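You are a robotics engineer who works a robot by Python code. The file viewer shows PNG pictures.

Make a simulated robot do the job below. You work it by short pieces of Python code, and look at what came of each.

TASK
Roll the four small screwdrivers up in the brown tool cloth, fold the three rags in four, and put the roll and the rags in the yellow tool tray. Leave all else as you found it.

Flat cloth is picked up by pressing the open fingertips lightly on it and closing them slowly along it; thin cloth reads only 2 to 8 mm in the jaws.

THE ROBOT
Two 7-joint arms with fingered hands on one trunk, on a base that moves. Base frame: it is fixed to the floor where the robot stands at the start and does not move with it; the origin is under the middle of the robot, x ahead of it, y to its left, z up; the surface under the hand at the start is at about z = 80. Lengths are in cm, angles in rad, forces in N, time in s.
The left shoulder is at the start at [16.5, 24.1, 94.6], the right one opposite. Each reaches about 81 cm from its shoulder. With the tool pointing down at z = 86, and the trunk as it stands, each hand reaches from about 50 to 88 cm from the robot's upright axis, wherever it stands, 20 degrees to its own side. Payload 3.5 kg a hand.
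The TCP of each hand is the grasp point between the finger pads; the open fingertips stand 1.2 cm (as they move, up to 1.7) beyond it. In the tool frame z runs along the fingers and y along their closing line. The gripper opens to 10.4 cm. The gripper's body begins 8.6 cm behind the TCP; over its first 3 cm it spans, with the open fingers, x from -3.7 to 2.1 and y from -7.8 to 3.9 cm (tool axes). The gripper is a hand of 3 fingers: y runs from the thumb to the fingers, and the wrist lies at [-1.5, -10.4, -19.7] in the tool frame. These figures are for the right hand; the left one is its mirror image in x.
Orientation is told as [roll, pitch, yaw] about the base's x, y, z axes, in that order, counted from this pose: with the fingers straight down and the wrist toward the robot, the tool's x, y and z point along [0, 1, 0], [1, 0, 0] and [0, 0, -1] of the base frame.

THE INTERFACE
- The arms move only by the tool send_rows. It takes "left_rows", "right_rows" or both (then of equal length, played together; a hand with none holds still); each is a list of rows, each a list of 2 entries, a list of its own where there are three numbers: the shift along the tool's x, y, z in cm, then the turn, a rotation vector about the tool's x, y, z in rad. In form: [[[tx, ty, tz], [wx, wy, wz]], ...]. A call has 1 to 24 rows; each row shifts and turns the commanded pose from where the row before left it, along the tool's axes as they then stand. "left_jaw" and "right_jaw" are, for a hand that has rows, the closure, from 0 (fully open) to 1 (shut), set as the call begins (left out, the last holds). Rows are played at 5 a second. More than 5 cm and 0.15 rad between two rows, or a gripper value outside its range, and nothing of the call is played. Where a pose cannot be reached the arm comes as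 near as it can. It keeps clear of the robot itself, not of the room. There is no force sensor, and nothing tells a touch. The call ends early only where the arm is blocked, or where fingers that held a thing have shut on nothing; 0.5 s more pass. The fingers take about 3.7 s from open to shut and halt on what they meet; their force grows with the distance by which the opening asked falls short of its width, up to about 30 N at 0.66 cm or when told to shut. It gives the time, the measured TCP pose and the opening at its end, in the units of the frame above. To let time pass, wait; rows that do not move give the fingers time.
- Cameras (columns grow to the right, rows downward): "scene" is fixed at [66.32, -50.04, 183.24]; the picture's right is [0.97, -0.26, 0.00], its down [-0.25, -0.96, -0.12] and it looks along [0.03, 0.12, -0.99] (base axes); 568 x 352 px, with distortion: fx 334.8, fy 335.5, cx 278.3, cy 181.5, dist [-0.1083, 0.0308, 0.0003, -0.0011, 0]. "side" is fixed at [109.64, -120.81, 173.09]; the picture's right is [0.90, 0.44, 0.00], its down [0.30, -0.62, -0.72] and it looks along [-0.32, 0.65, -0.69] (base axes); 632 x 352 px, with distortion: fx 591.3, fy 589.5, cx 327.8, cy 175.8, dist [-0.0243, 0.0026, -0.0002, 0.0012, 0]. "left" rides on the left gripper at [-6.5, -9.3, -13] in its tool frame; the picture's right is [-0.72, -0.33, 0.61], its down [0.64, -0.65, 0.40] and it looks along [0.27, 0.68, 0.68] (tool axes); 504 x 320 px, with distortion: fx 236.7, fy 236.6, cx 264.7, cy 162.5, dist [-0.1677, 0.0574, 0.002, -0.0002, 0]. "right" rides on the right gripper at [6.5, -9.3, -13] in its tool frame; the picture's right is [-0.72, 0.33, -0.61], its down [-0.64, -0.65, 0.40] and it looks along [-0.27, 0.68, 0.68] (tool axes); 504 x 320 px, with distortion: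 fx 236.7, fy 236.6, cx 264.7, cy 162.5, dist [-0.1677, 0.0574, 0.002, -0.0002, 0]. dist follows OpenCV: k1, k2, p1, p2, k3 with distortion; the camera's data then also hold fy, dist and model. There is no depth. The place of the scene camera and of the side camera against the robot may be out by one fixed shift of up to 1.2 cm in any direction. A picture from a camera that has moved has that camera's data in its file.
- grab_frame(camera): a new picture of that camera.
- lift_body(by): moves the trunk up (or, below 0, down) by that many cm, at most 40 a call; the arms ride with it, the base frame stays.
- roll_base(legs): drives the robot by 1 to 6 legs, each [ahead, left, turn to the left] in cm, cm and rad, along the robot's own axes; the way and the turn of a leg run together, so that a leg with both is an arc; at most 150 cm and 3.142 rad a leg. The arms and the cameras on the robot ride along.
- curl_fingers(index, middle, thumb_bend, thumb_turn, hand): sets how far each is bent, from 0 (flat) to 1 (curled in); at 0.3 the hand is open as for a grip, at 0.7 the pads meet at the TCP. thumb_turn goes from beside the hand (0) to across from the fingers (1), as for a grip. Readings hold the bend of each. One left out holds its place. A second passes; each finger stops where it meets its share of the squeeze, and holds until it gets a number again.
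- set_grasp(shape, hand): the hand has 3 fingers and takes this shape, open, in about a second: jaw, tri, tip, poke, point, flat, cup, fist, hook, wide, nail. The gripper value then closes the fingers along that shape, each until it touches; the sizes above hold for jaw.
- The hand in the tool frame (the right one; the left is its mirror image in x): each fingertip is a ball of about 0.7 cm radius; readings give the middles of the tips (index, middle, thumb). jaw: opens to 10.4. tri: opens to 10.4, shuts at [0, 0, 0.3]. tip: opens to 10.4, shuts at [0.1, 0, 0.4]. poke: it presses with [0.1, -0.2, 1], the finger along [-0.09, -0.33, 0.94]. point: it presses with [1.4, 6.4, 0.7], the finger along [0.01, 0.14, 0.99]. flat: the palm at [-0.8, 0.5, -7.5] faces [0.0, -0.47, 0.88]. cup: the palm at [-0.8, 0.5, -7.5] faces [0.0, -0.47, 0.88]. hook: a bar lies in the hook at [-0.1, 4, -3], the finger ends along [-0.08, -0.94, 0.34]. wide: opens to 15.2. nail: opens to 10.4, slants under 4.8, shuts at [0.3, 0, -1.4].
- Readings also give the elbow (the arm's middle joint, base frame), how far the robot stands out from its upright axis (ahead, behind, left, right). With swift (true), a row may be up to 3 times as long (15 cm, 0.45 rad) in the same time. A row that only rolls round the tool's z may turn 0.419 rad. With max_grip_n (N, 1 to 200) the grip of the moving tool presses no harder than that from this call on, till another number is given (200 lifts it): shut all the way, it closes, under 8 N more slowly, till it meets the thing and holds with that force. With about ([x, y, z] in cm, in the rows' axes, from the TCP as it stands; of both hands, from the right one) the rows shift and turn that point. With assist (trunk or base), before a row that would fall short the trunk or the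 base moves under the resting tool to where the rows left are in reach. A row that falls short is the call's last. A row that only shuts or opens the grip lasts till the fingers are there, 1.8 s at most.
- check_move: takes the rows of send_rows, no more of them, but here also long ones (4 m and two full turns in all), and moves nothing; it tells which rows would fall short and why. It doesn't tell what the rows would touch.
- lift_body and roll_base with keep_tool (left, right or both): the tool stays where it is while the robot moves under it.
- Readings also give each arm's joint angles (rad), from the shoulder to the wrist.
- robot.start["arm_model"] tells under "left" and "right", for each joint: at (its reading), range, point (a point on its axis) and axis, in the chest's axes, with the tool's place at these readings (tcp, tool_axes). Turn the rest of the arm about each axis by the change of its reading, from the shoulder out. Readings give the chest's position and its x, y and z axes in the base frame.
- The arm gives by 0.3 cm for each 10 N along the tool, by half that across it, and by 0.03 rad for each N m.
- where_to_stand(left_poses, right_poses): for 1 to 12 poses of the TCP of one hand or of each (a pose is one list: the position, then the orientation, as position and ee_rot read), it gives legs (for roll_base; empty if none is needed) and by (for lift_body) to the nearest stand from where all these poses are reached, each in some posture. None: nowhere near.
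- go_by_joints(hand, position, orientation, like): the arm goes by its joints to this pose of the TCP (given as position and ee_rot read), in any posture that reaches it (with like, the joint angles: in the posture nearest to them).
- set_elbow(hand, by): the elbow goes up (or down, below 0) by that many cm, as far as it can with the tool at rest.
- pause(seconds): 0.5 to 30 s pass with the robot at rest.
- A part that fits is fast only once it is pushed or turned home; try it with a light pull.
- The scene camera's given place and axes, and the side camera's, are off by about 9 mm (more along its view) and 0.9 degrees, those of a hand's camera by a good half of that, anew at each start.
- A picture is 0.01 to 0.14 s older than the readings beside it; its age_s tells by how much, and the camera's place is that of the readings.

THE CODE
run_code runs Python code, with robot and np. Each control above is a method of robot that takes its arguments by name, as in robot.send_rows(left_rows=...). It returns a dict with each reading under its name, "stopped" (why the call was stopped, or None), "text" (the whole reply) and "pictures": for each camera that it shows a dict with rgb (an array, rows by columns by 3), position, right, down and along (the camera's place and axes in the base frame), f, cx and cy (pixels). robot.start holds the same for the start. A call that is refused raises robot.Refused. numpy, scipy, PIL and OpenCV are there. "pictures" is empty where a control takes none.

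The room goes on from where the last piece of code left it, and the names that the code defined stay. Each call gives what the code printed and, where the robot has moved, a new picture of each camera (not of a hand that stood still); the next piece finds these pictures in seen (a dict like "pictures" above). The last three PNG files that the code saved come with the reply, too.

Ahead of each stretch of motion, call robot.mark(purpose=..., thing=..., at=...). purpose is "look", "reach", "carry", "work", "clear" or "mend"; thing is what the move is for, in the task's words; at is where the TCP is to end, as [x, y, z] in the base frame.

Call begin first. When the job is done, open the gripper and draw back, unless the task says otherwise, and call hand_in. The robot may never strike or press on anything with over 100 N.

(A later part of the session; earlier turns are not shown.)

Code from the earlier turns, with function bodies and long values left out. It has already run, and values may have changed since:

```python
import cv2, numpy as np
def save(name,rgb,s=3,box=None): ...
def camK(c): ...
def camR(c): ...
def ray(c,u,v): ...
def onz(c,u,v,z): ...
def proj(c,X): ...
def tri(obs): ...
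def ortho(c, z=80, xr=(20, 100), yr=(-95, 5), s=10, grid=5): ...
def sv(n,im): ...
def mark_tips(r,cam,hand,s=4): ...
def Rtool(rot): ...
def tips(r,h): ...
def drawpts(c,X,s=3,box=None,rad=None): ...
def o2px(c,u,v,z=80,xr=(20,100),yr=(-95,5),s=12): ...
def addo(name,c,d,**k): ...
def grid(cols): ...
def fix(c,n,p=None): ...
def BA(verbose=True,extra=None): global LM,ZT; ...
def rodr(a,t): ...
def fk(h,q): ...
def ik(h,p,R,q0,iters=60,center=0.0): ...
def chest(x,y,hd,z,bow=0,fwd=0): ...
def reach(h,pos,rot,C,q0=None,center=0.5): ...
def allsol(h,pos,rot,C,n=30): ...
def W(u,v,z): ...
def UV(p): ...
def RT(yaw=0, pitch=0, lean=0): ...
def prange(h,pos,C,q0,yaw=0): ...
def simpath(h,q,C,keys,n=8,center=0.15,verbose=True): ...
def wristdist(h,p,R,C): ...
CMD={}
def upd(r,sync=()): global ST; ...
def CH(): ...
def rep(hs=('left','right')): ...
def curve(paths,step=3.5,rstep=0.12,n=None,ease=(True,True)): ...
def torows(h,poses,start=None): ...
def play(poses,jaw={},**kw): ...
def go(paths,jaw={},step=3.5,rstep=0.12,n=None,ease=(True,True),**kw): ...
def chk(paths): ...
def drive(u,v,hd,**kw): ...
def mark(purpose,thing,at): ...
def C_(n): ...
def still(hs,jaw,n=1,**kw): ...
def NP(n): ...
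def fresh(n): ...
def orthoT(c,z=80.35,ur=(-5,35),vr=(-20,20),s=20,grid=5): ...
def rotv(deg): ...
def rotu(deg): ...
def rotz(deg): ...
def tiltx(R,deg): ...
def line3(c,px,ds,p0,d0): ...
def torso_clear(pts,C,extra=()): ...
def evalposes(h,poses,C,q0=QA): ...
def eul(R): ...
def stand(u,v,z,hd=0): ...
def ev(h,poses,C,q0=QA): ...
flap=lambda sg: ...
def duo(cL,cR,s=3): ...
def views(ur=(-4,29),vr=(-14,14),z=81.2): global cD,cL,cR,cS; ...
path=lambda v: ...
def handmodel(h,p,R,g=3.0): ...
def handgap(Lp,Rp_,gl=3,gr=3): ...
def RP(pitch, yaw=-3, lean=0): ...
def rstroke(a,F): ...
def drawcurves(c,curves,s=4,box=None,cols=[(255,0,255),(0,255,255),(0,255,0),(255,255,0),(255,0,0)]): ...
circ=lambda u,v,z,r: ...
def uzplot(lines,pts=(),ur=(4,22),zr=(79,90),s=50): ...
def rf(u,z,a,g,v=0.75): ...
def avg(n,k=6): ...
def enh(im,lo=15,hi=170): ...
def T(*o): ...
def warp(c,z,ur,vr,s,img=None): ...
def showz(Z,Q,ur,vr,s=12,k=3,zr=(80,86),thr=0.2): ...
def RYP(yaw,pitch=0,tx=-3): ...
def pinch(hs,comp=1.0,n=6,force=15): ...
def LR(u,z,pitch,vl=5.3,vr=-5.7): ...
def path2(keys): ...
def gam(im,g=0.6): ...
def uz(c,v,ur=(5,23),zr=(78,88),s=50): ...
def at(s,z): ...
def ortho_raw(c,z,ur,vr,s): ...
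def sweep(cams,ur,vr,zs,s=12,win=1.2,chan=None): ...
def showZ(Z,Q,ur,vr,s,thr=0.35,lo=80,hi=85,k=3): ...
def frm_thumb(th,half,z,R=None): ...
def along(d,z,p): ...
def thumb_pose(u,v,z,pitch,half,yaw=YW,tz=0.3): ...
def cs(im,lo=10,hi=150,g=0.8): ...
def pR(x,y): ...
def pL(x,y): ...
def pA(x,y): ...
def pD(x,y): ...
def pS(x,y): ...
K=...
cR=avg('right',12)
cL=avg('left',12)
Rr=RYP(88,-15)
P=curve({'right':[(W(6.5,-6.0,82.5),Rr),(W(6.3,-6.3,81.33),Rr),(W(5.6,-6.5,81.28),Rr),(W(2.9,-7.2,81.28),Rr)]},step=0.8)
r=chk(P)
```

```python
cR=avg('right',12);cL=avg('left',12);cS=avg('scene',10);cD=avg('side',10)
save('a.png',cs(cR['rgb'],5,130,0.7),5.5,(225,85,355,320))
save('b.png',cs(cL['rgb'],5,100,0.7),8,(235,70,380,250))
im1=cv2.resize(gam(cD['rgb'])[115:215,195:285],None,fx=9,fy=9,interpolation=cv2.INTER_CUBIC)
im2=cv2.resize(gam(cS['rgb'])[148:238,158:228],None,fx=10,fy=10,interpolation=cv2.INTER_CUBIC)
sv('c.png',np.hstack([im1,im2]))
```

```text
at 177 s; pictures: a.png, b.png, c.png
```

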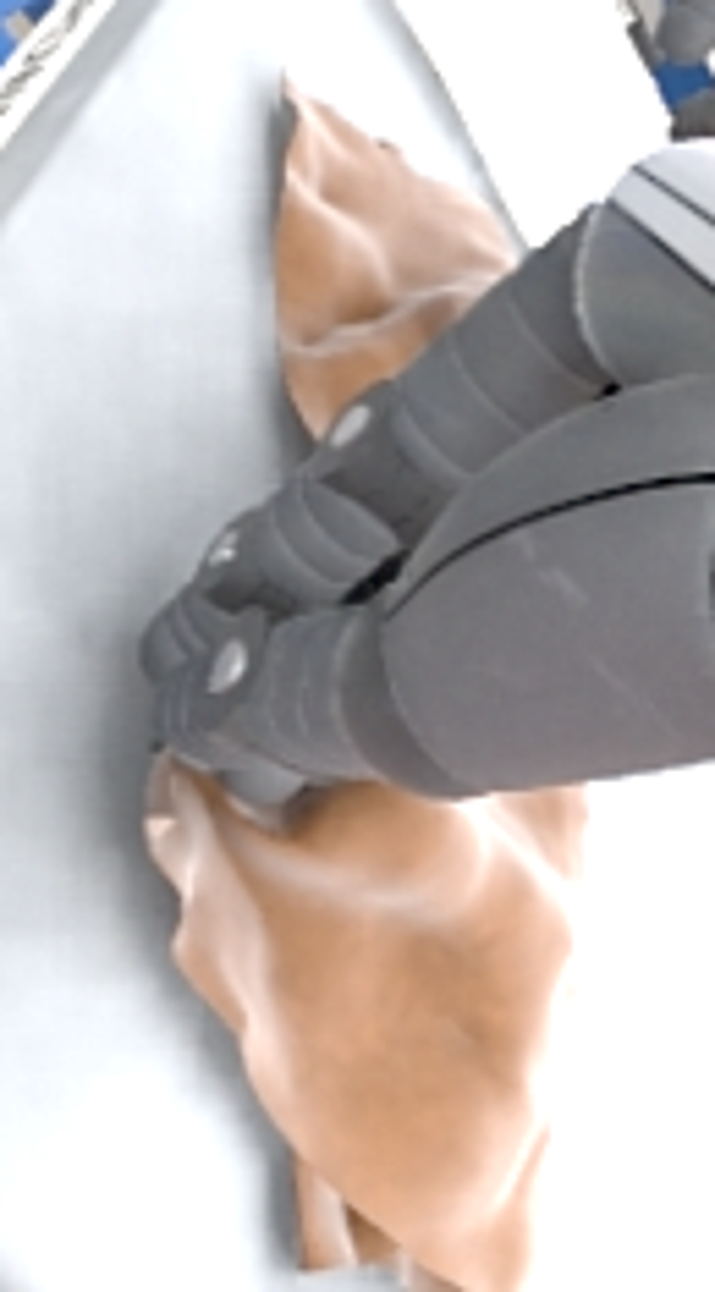

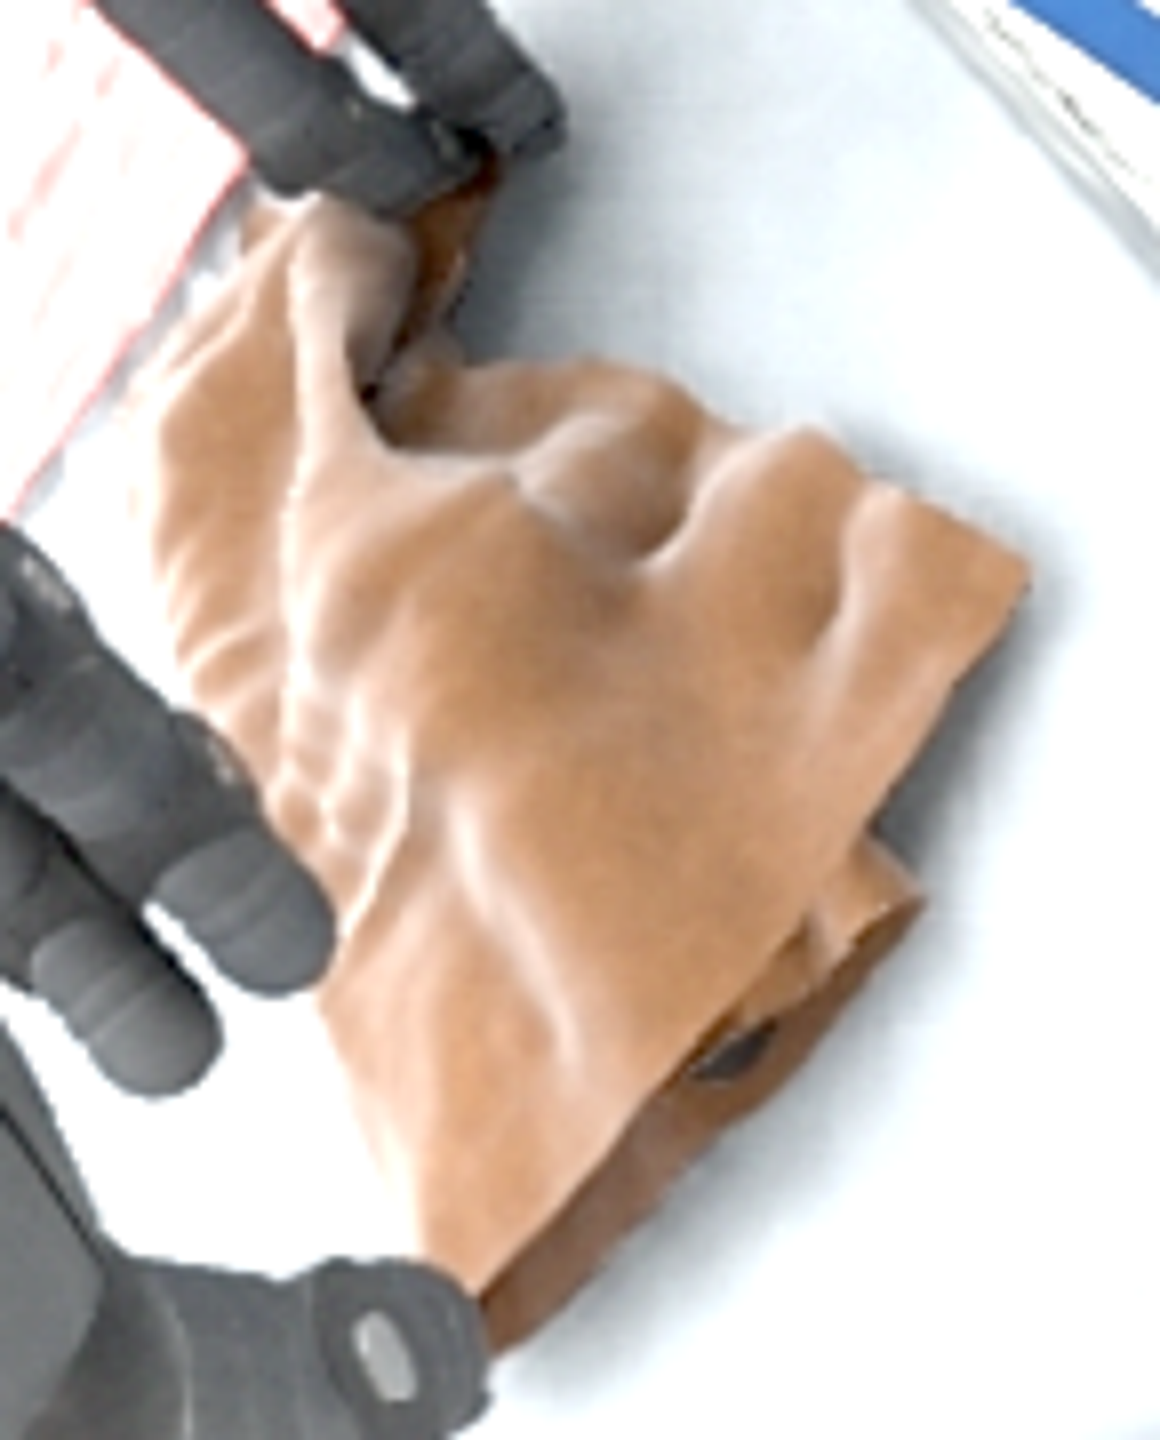

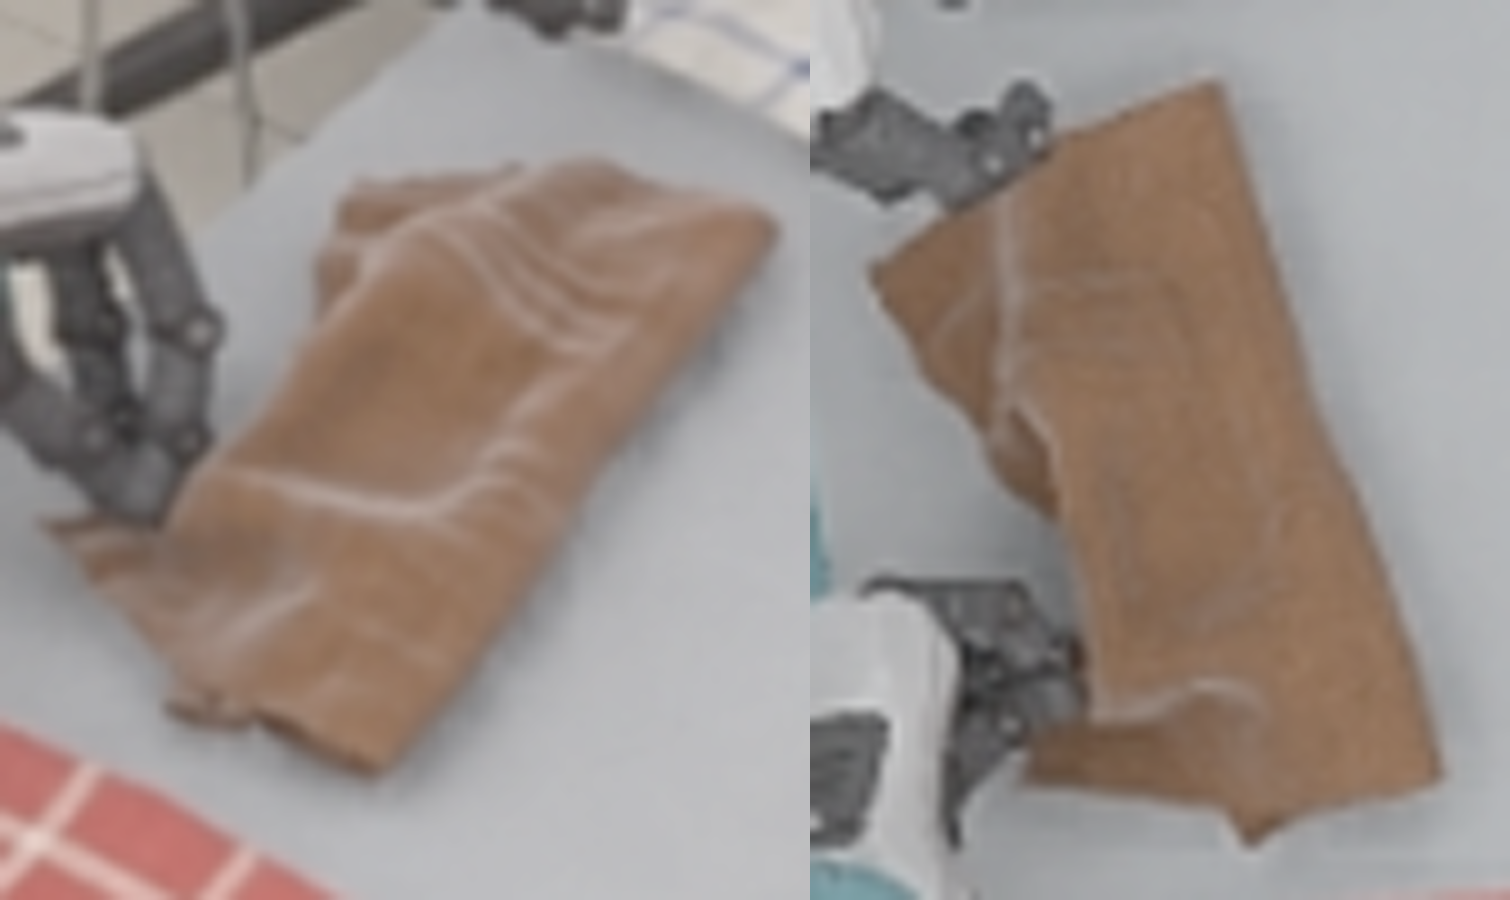

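```python
def pR(x,y): return (cR,225+x/5.5-.5,85+y/5.5-.5)
def pL(x,y): return (cL,235+x/8-.5,70+y/8-.5)
def pD(x,y): return (cD,195+x/9-.5,115+y/9-.5)
def pS(x,y): return (cS,158+(x-810)/10-.5,148+y/10-.5)
print('left corner');T(pR(283,70),pL(1030,572),pS(870,268))
print('edge a');T(pR(290,175),pL(880,490))
print('edge b');T(pR(283,345),pL(700,415))
print('rear left',UV(onz(cL,*pL(925,900)[1:],80.85)));T(pL(925,900),pR(385,142))
print('right corner');T(pR(147,820),pD(42,522),pS(1022,780))
print('side edge');T(pR(178,955),pD(95,580))
print('tip bump');T(pD(228,470),pS(1098,715));T(pD(228,470),pL(305,235))
print('butt',UV(onz(cL,*pL(735,1055)[1:],81.3)))
for z in (81,81.5,82): print(z,UV(onz(cL,*pL(900,750)[1:],z)),UV(onz(cL,*pL(868,830)[1:],z)))
sv('a.png',np.hstack([cs(orthoT(cS,81.3,(-3,16),(-13,11),36),10,170),cs(orthoT(cL,81.3,(-3,16),(-13,11),36),10,110)]))
print(robot.start['arm_model']['left'][3] if isinstance(robot.start['arm_model']['left'],list) else robot.start['arm_model']['left'].keys())
```

```text
left corner
[-0.12  6.55 80.5 ] [0.04, 0.11, 0.14]
edge a
[ 0.93  4.07 80.56] [0.13, 0.13]
edge b
[ 2.6   0.67 80.38] [0.05, 0.05]
rear left [ 2.52  8.97 80.85]
[ 2.9   8.71 80.57] [0.2, 0.2]
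right corner
[ 2.54 -9.6  81.4 ] [0.09, 0.12, 0.15]
side edge
[  4.49 -10.17  80.74] [0.05, 0.05]
tip bump
[ 6.48 -7.77 83.78] [0.73, 0.73]
[ 6.19 -6.71 82.76] [0.16, 0.16]
butt [ 5.26  9.25 81.3 ]
81 [ 1.9   7.42 81.  ] [ 2.69  7.92 81.  ]
81.5 [ 1.64  7.78 81.5 ] [ 2.4   8.27 81.5 ]
82 [ 1.38  8.15 82.  ] [ 2.11  8.62 82.  ]
dict_keys(['at', 'range', 'point', 'axis', 'slides', 'tcp', 'tool_axes'])
at 177 s; pictures: a.png
```

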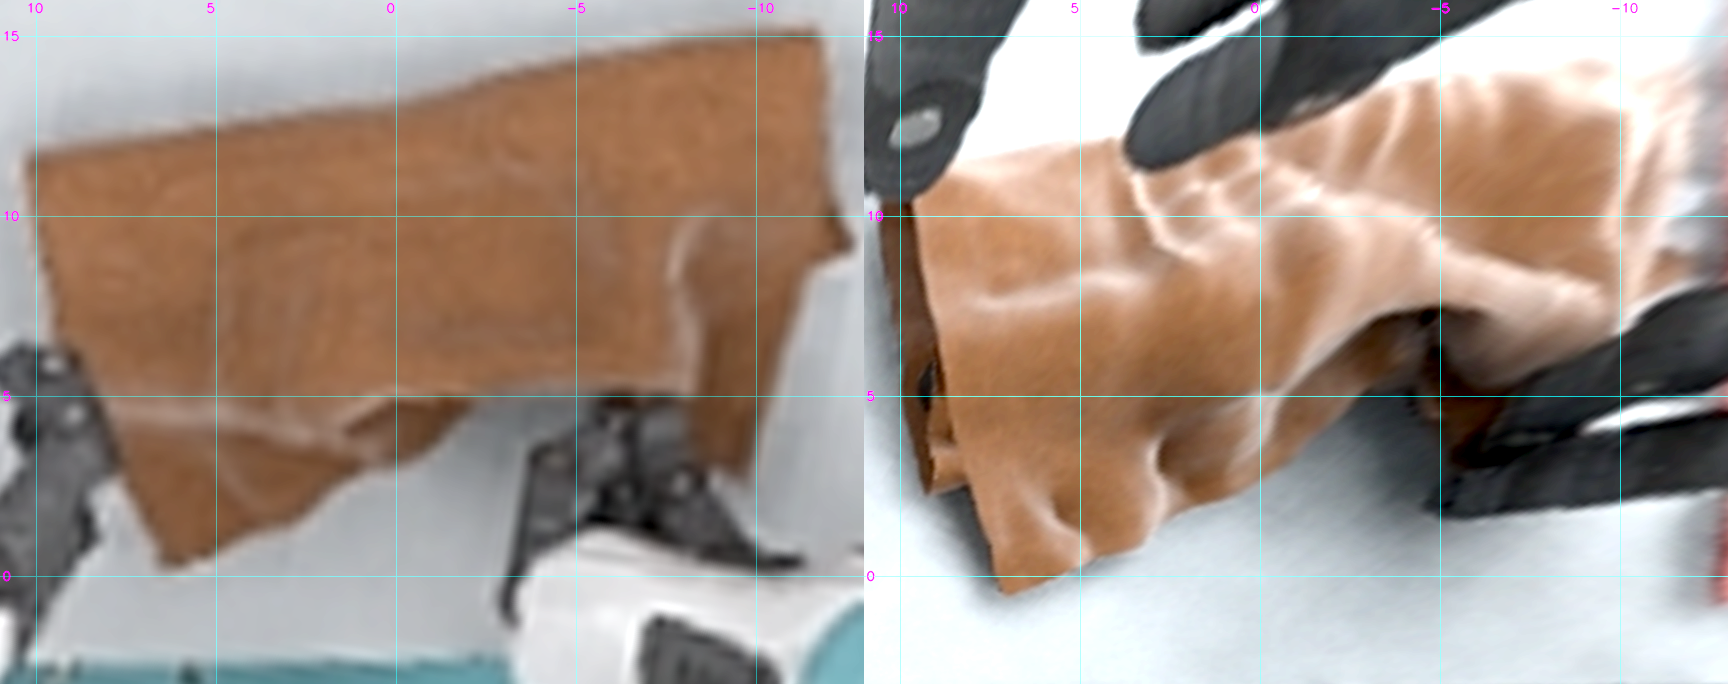

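```python
RLp=RYP(-70,-2,-1.3);RRp=RYP(92,-3,-1.3)
K={'right':[(W(2.9,-7.3,82.4),RYP(89,-12,-2.5)),(W(3.3,-8.1,82.7),RYP(91,-6,-1.8)),(W(3.6,-8.3,82.2),RRp),(W(3.6,-8.3,81.05),RRp)],
   'left':[(W(4,9,86.5),RYP(-77,-14,-1.3)),(W(2.3,5.6,84.3),RYP(-72,-6,-1.3)),(W(2.0,4.7,82.5),RLp),(W(2.0,4.7,80.98),RLp)]}
P=curve(K,step=1.5);print(len(P['left']),[handgap(a,b,4.5,4.2)[0] for a,b in zip(P['left'],P['right'])])
r=chk(P)
if 'every row' in r['text']:
    mark('mend','brown tool cloth',W(2.8,-1.8,81))
    play({h:P[h][:3] for h in P}) if False else None
    play(P,{'right':0.74});rep();views((-3,27),(-20,20),81)
```

```text
10 [6.4, 5.3, 4.2, 3.2, 2.5, 2.0, 1.2, 1.0, 1.0, 1.0]
every row is in reach
left fingertips at the last pose, as now bent (base frame): [[38.8, -33.2, 80.6], [40.4, -32.8, 80.6], [38.2, -28.7, 80.5]]
right fingertips at the last pose, as now bent (base frame): [[38.8, -43.5, 80.6], [40.3, -44.3, 80.8], [39.3, -44.3, 80.8]]
t 179.3 stopped: None base [5.05, -21.8, -0.213] chest [9.38, -22.8, 120.91]
  left uvz [ 2.04  4.69 81.26] err [ 0.04 -0.01  0.28] rot err 0.006 w 3.13 elbow [43.0, 6.3, 107.5] q [ 1.23  0.48 -1.82  2.05  0.48 -0.87  0.8 ]
     tips [[2.19, 2.5, 80.86], [3.81, 3.01, 80.99], [1.3, 6.82, 80.94]] tool [[-0.63, 2.1, 0.44], [1.07, 2.18, 0.38], [0.02, -2.26, 0.25]] bend [0.59, 0.59, 0.58, 1.0]
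  right uvz [ 3.53 -8.23 81.31] err [-0.06  0.07  0.26] rot err 0.004 w 2.67 elbow [16.9, -71.3, 106.3] q [ 0.9   0.89 -1.23  1.87  1.54 -0.96 -1.01]
     tips [[2.86, -6.13, 80.95], [4.53, -6.07, 81.02], [3.63, -10.34, 80.99]] tool [[0.61, 2.12, 0.37], [-1.06, 2.12, 0.39], [-0.01, -2.11, 0.28]] bend [0.59, 0.59, 0.59, 1.0]
at 179 s; pictures: scene, right, left, side, a.png, b.png
```

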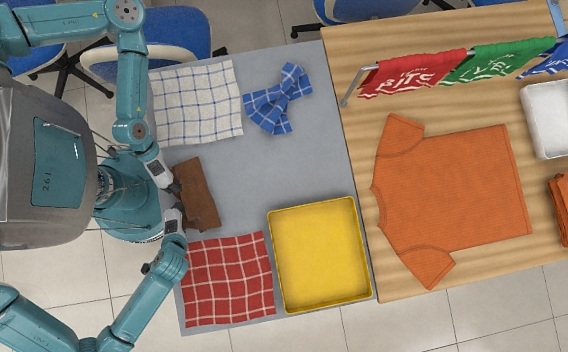

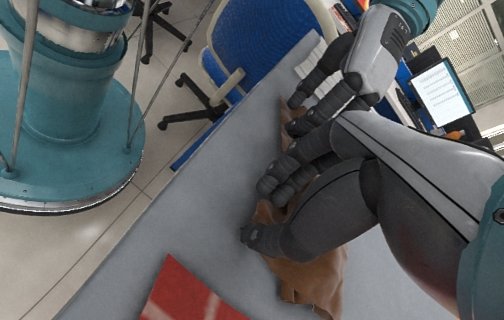

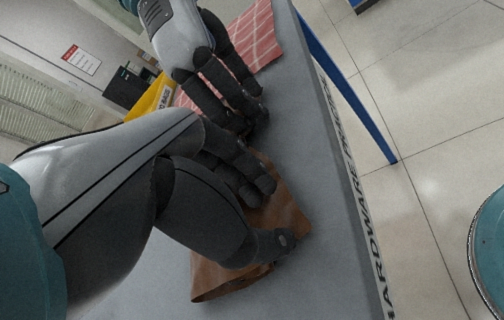

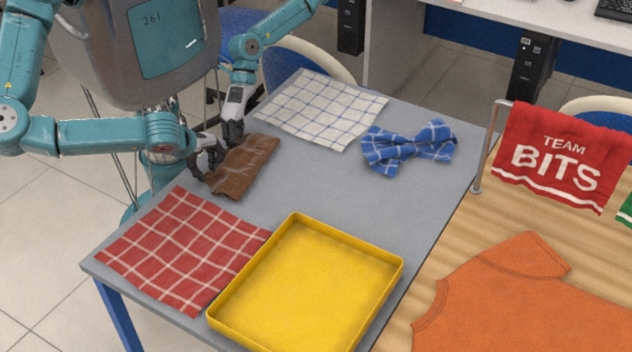

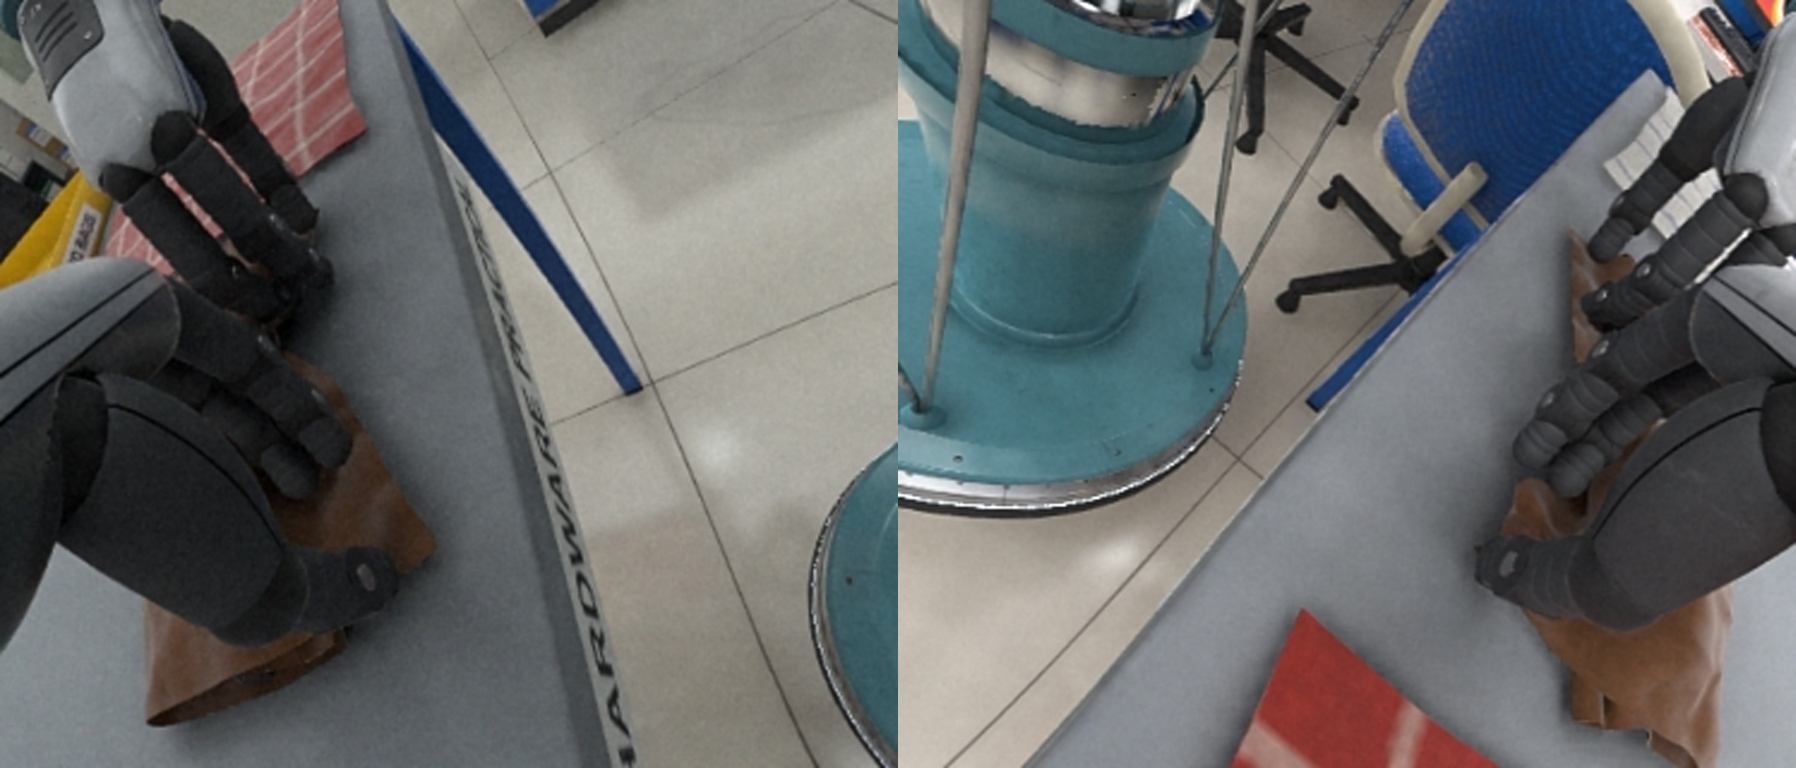

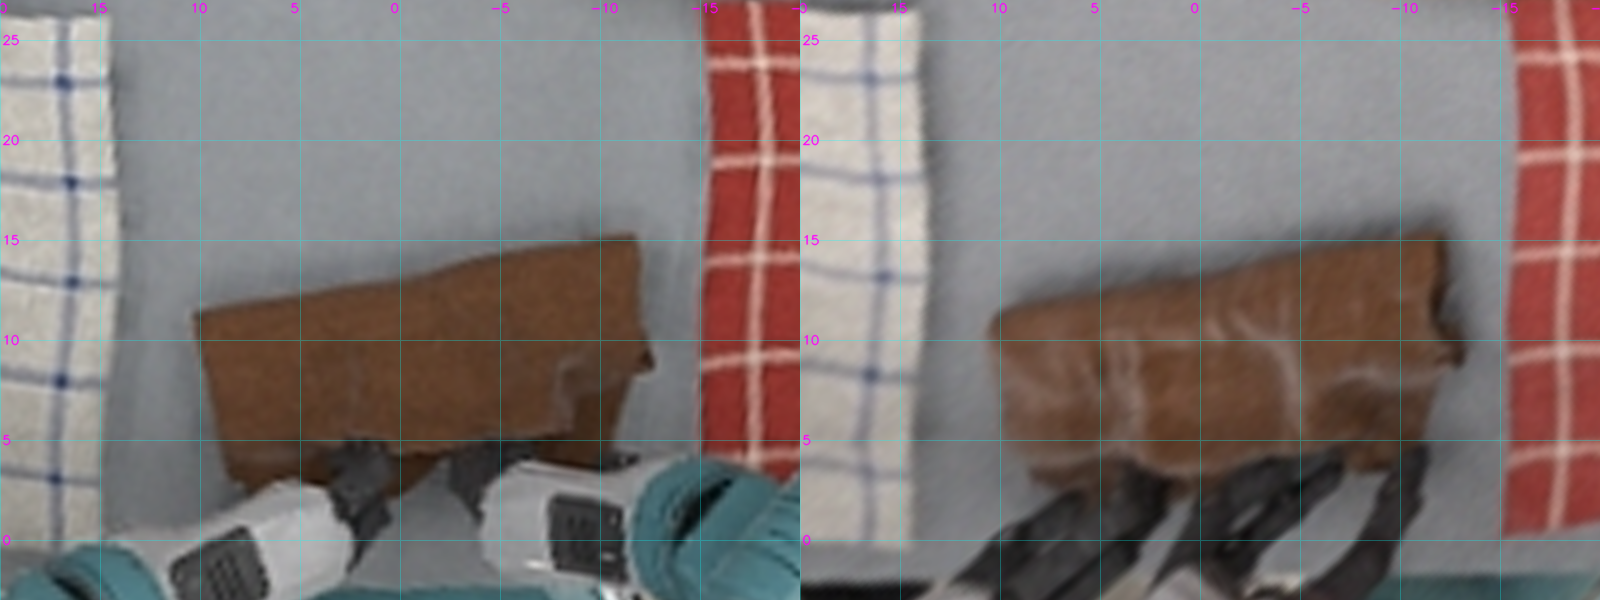

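```python
pinch(['left','right'],0,6,12);rep()
K={h:[(CMD[h][0]+[0,0,2.2],CMD[h][1])] for h in ('left','right')}
go(K,n=3);rep();views((-3,27),(-20,20),81)
```

```text
t 182.3 stopped: None base [5.05, -21.8, -0.213] chest [9.41, -22.83, 120.89]
  left uvz [ 2.06  4.73 81.07] err [0.06 0.02 0.09] rot err 0.004 w 0.67 elbow [43.0, 6.4, 107.4] q [ 1.23  0.48 -1.82  2.05  0.47 -0.86  0.8 ]
     tips [[1.73, 3.89, 80.85], [3.33, 4.45, 80.99], [1.97, 4.89, 81.06]] tool [[-0.6, 0.67, 0.22], [1.1, 0.69, 0.14], [-0.03, -0.19, 0.0]] bend [0.71, 0.71, 0.74, 1.0]
  right uvz [ 3.59 -8.25 81.27] err [-0.    0.05  0.22] rot err 0.004 w 0.0 elbow [16.9, -71.2, 106.3] q [ 0.9   0.89 -1.23  1.87  1.54 -0.96 -1.01]
     tips [[2.87, -8.51, 80.94], [4.75, -8.46, 80.99], [3.88, -8.6, 80.97]] tool [[0.75, -0.24, 0.28], [-1.13, -0.26, 0.34], [-0.26, -0.37, 0.31]] bend [0.71, 0.72, 0.7, 1.0]
t 183.4 stopped: None base [5.05, -21.8, -0.213] chest [9.46, -22.84, 120.87]
  left uvz [ 2.08  4.78 83.08] err [ 0.08  0.07 -0.1 ] rot err 0.004 w 0.58 elbow [43.6, 6.4, 108.7] q [ 1.28  0.49 -1.82  2.1   0.52 -0.9   0.81]
     tips [[1.75, 3.94, 82.86], [3.32, 4.59, 82.96], [1.98, 4.95, 83.07]] tool [[-0.6, 0.67, 0.22], [1.1, 0.6, 0.18], [-0.03, -0.19, 0.0]] bend [0.71, 0.71, 0.73, 1.0]
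  right uvz [ 3.53 -8.25 83.23] err [-0.06  0.05 -0.02] rot err 0.002 w 0.0 elbow [16.9, -71.7, 107.0] q [ 0.93  0.91 -1.21  1.92  1.55 -0.99 -0.96]
     tips [[2.75, -7.96, 82.84], [4.75, -8.21, 82.91], [3.68, -8.73, 82.88]] tool [[0.79, 0.31, 0.35], [-1.2, -0.01, 0.39], [-0.11, -0.49, 0.35]] bend [0.7, 0.72, 0.7, 1.0]
at 184 s; pictures: scene, right, left, side, a.png, b.png
```

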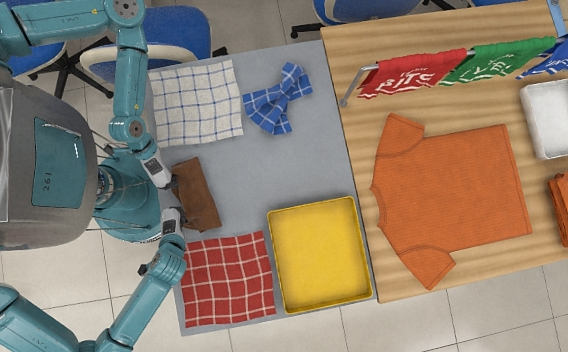

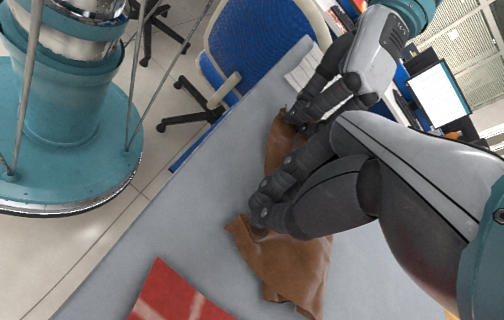

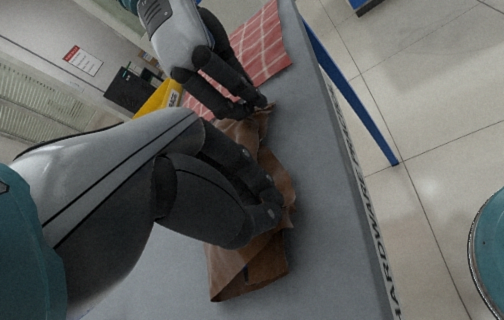

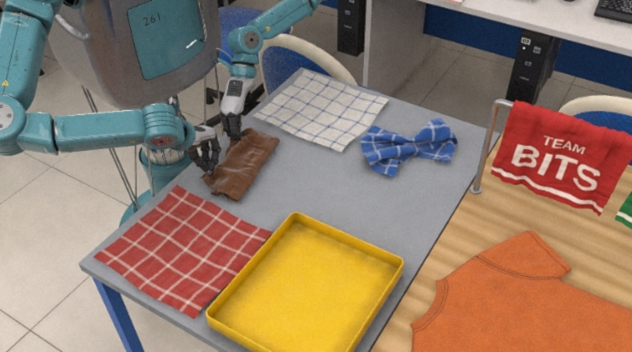

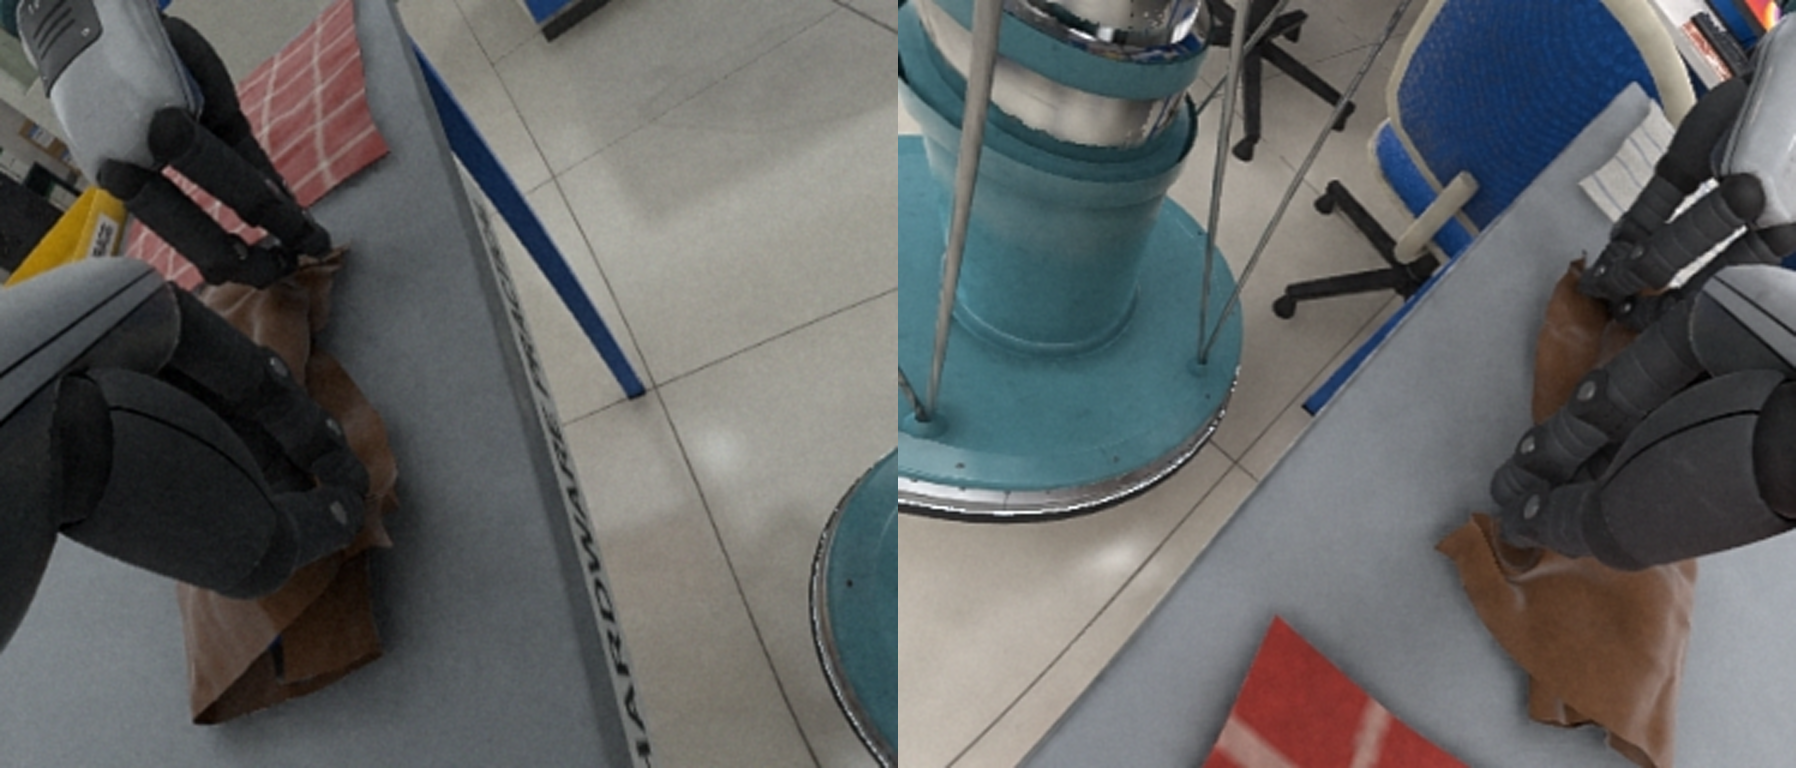

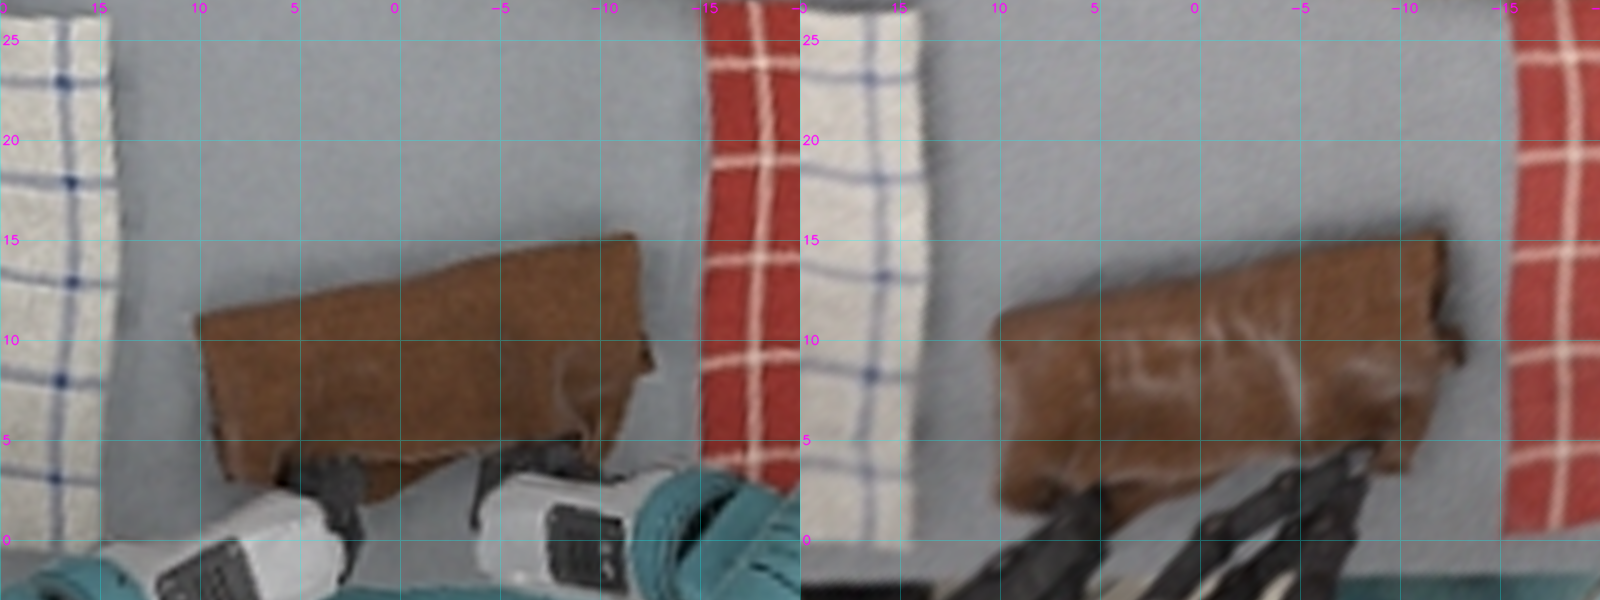

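```python
K={'left':[(W(2.6,4.6,86),RYP(-72,-4,-1.3)),(W(5,4.6,89.5),RYP(-76,-4,-1.3))],
   'right':[(W(4,-10,86),RYP(90,-5,-1.3)),(W(8,-13,88),RYP(86,-8,-1.3))]}
P=curve(K,step=1.5);print(len(P['left']),[handgap(a,b,2,4.2)[0] for a,b in zip(P['left'],P['right'])])
r=chk(P)
if 'every row' in r['text']:
    mark('mend','brown tool cloth',W(5,4.6,89.5))
    play(P,{'right':0.72});rep();views((-3,27),(-20,20),82)
```

```text
8 [2.9, 3.4, 4.1, 4.9, 5.8, 6.6, 7.2, 7.4]
every row is in reach
left fingertips at the last pose, as now bent (base frame): [[41.3, -32.1, 89.2], [42.9, -31.8, 89.3], [41.7, -31.1, 89.4]]
right fingertips at the last pose, as now bent (base frame): [[42.6, -48.6, 87.6], [44.2, -49.1, 87.9], [43.1, -49.5, 87.7]]
t 185.8 stopped: None base [5.05, -21.8, -0.213] chest [9.48, -22.84, 120.82]
  left uvz [ 5.04  4.63 89.41] err [ 0.04  0.02 -0.09] rot err 0.006 w 0.58 elbow [45.4, 6.7, 114.6] q [ 1.5   0.51 -1.8   2.12  0.79 -0.83  0.64]
     tips [[4.64, 3.82, 89.18], [6.27, 4.31, 89.33], [4.97, 4.8, 89.4]] tool [[-0.6, 0.67, 0.22], [1.1, 0.6, 0.18], [-0.03, -0.19, 0.0]] bend [0.71, 0.71, 0.73, 1.0]
  right uvz [  7.96 -12.97  88.02] err [-0.04  0.03  0.02] rot err 0.005 w 3.02 elbow [15.7, -73.4, 109.5] q [ 0.98  1.   -1.11  1.9   1.64 -1.   -1.  ]
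     tips [[7.54, -10.86, 87.55], [9.3, -10.85, 87.85], [7.79, -15.29, 87.66]] tool [[0.62, 2.07, 0.45], [-1.16, 2.2, 0.39], [0.06, -2.33, 0.29]] bend [0.59, 0.59, 0.58, 1.0]
at 186 s; pictures: scene, right, left, side, a.png, b.png
```

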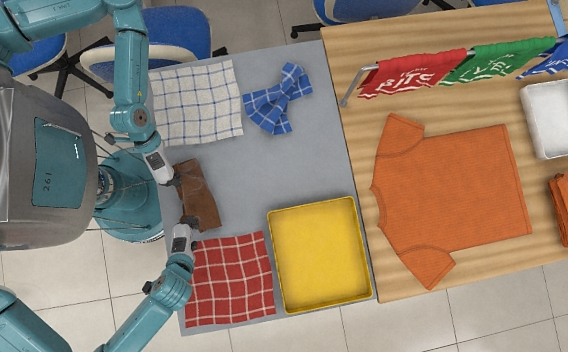

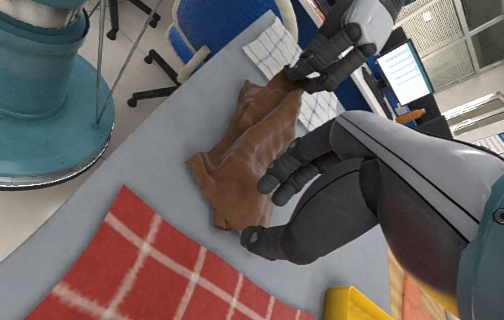

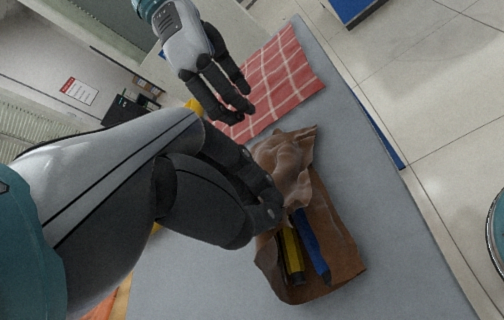

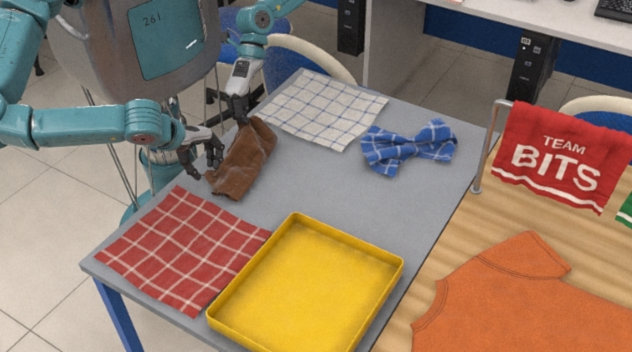

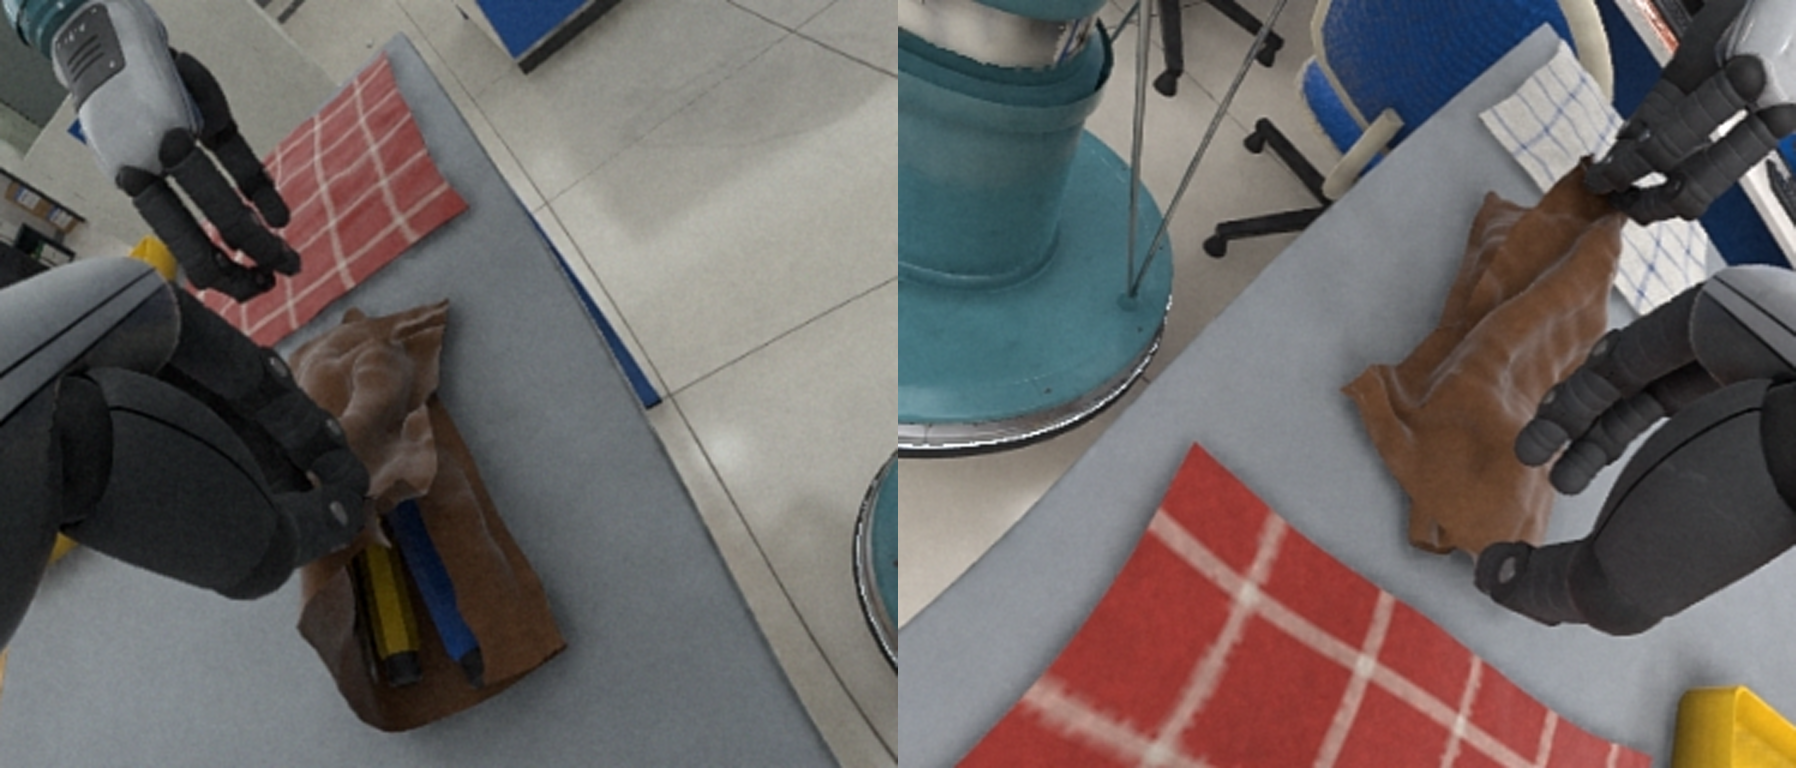

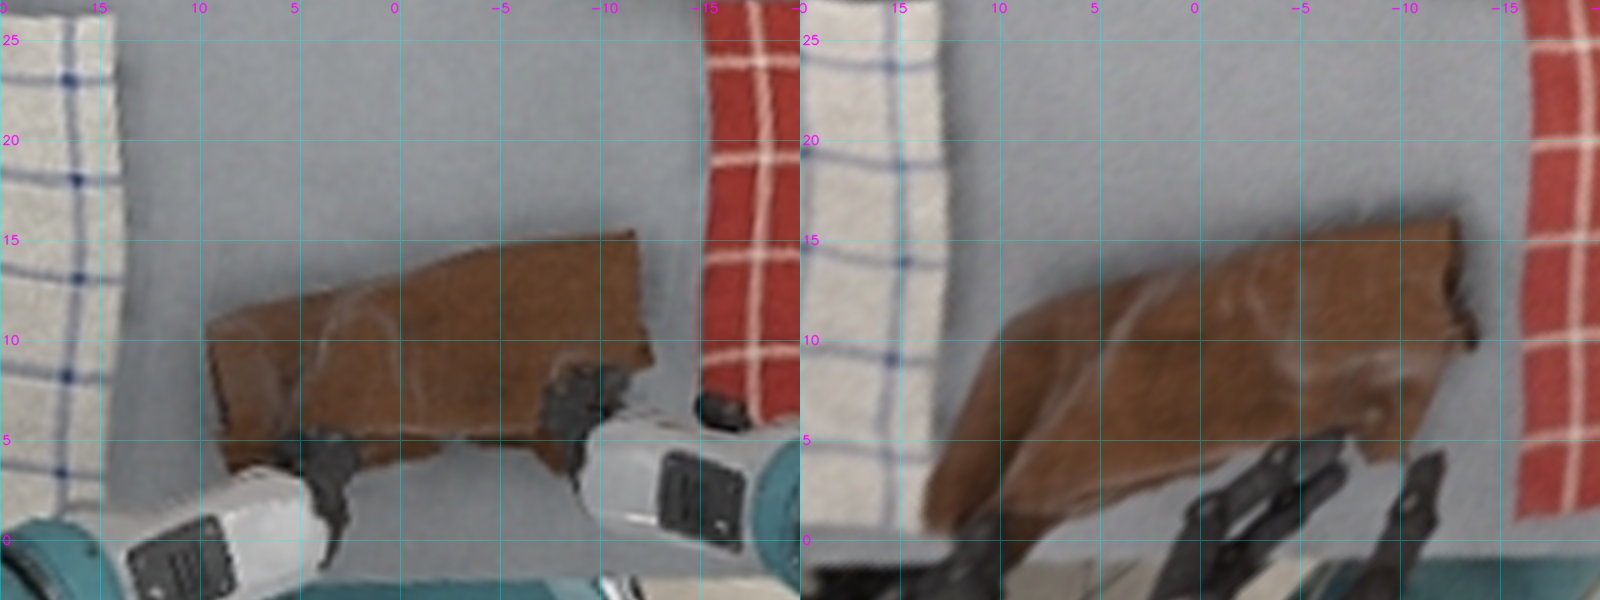

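```python
K={'left':[(W(9,5,91.3),RYP(-78,0,-1.3)),(W(14,6,91.5),RYP(-80,4,-1.3)),(W(18.5,7.5,89),RYP(-80,8,-1.3))]}
P=curve(K,step=2.0);r=chk(P)
if 'every row' in r['text']:
    mark('mend','brown tool cloth',W(18.5,7.5,89))
    play(P);rep();views((-3,27),(-20,20),82)
```

```text
every row is in reach
left fingertips at the last pose, as now bent (base frame): [[54.9, -30.4, 88.9], [56.6, -30.2, 88.6], [55.4, -29.5, 89.0]]
t 188.3 stopped: None base [5.05, -21.8, -0.213] chest [9.46, -22.83, 120.87]
  left uvz [18.53  7.59 88.98] err [ 0.04  0.09 -0.02] rot err 0.005 w 0.35 elbow [45.8, 5.0, 115.1] q [ 1.51  0.46 -1.7   1.41  1.84 -0.78 -0.47]
     tips [[18.11, 6.82, 88.78], [19.63, 7.28, 88.67], [18.55, 7.62, 89.04]] tool [[-0.51, 0.69, 0.27], [1.06, 0.5, 0.17], [0.02, -0.03, -0.06]] bend [0.7, 0.71, 0.72, 1.0]
  right uvz [  7.94 -12.94  88.01] err [-0.06  0.06  0.01] rot err 0.005 w 3.02 elbow [15.7, -73.4, 109.6] q [ 0.98  1.   -1.11  1.9   1.64 -1.   -1.  ]
     tips [[7.52, -10.83, 87.54], [9.28, -10.82, 87.84], [7.77, -15.26, 87.65]] tool [[0.62, 2.07, 0.45], [-1.16, 2.2, 0.39], [0.06, -2.33, 0.29]] bend [0.59, 0.59, 0.58, 1.0]
at 189 s; pictures: scene, left, side, a.png, b.png
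```

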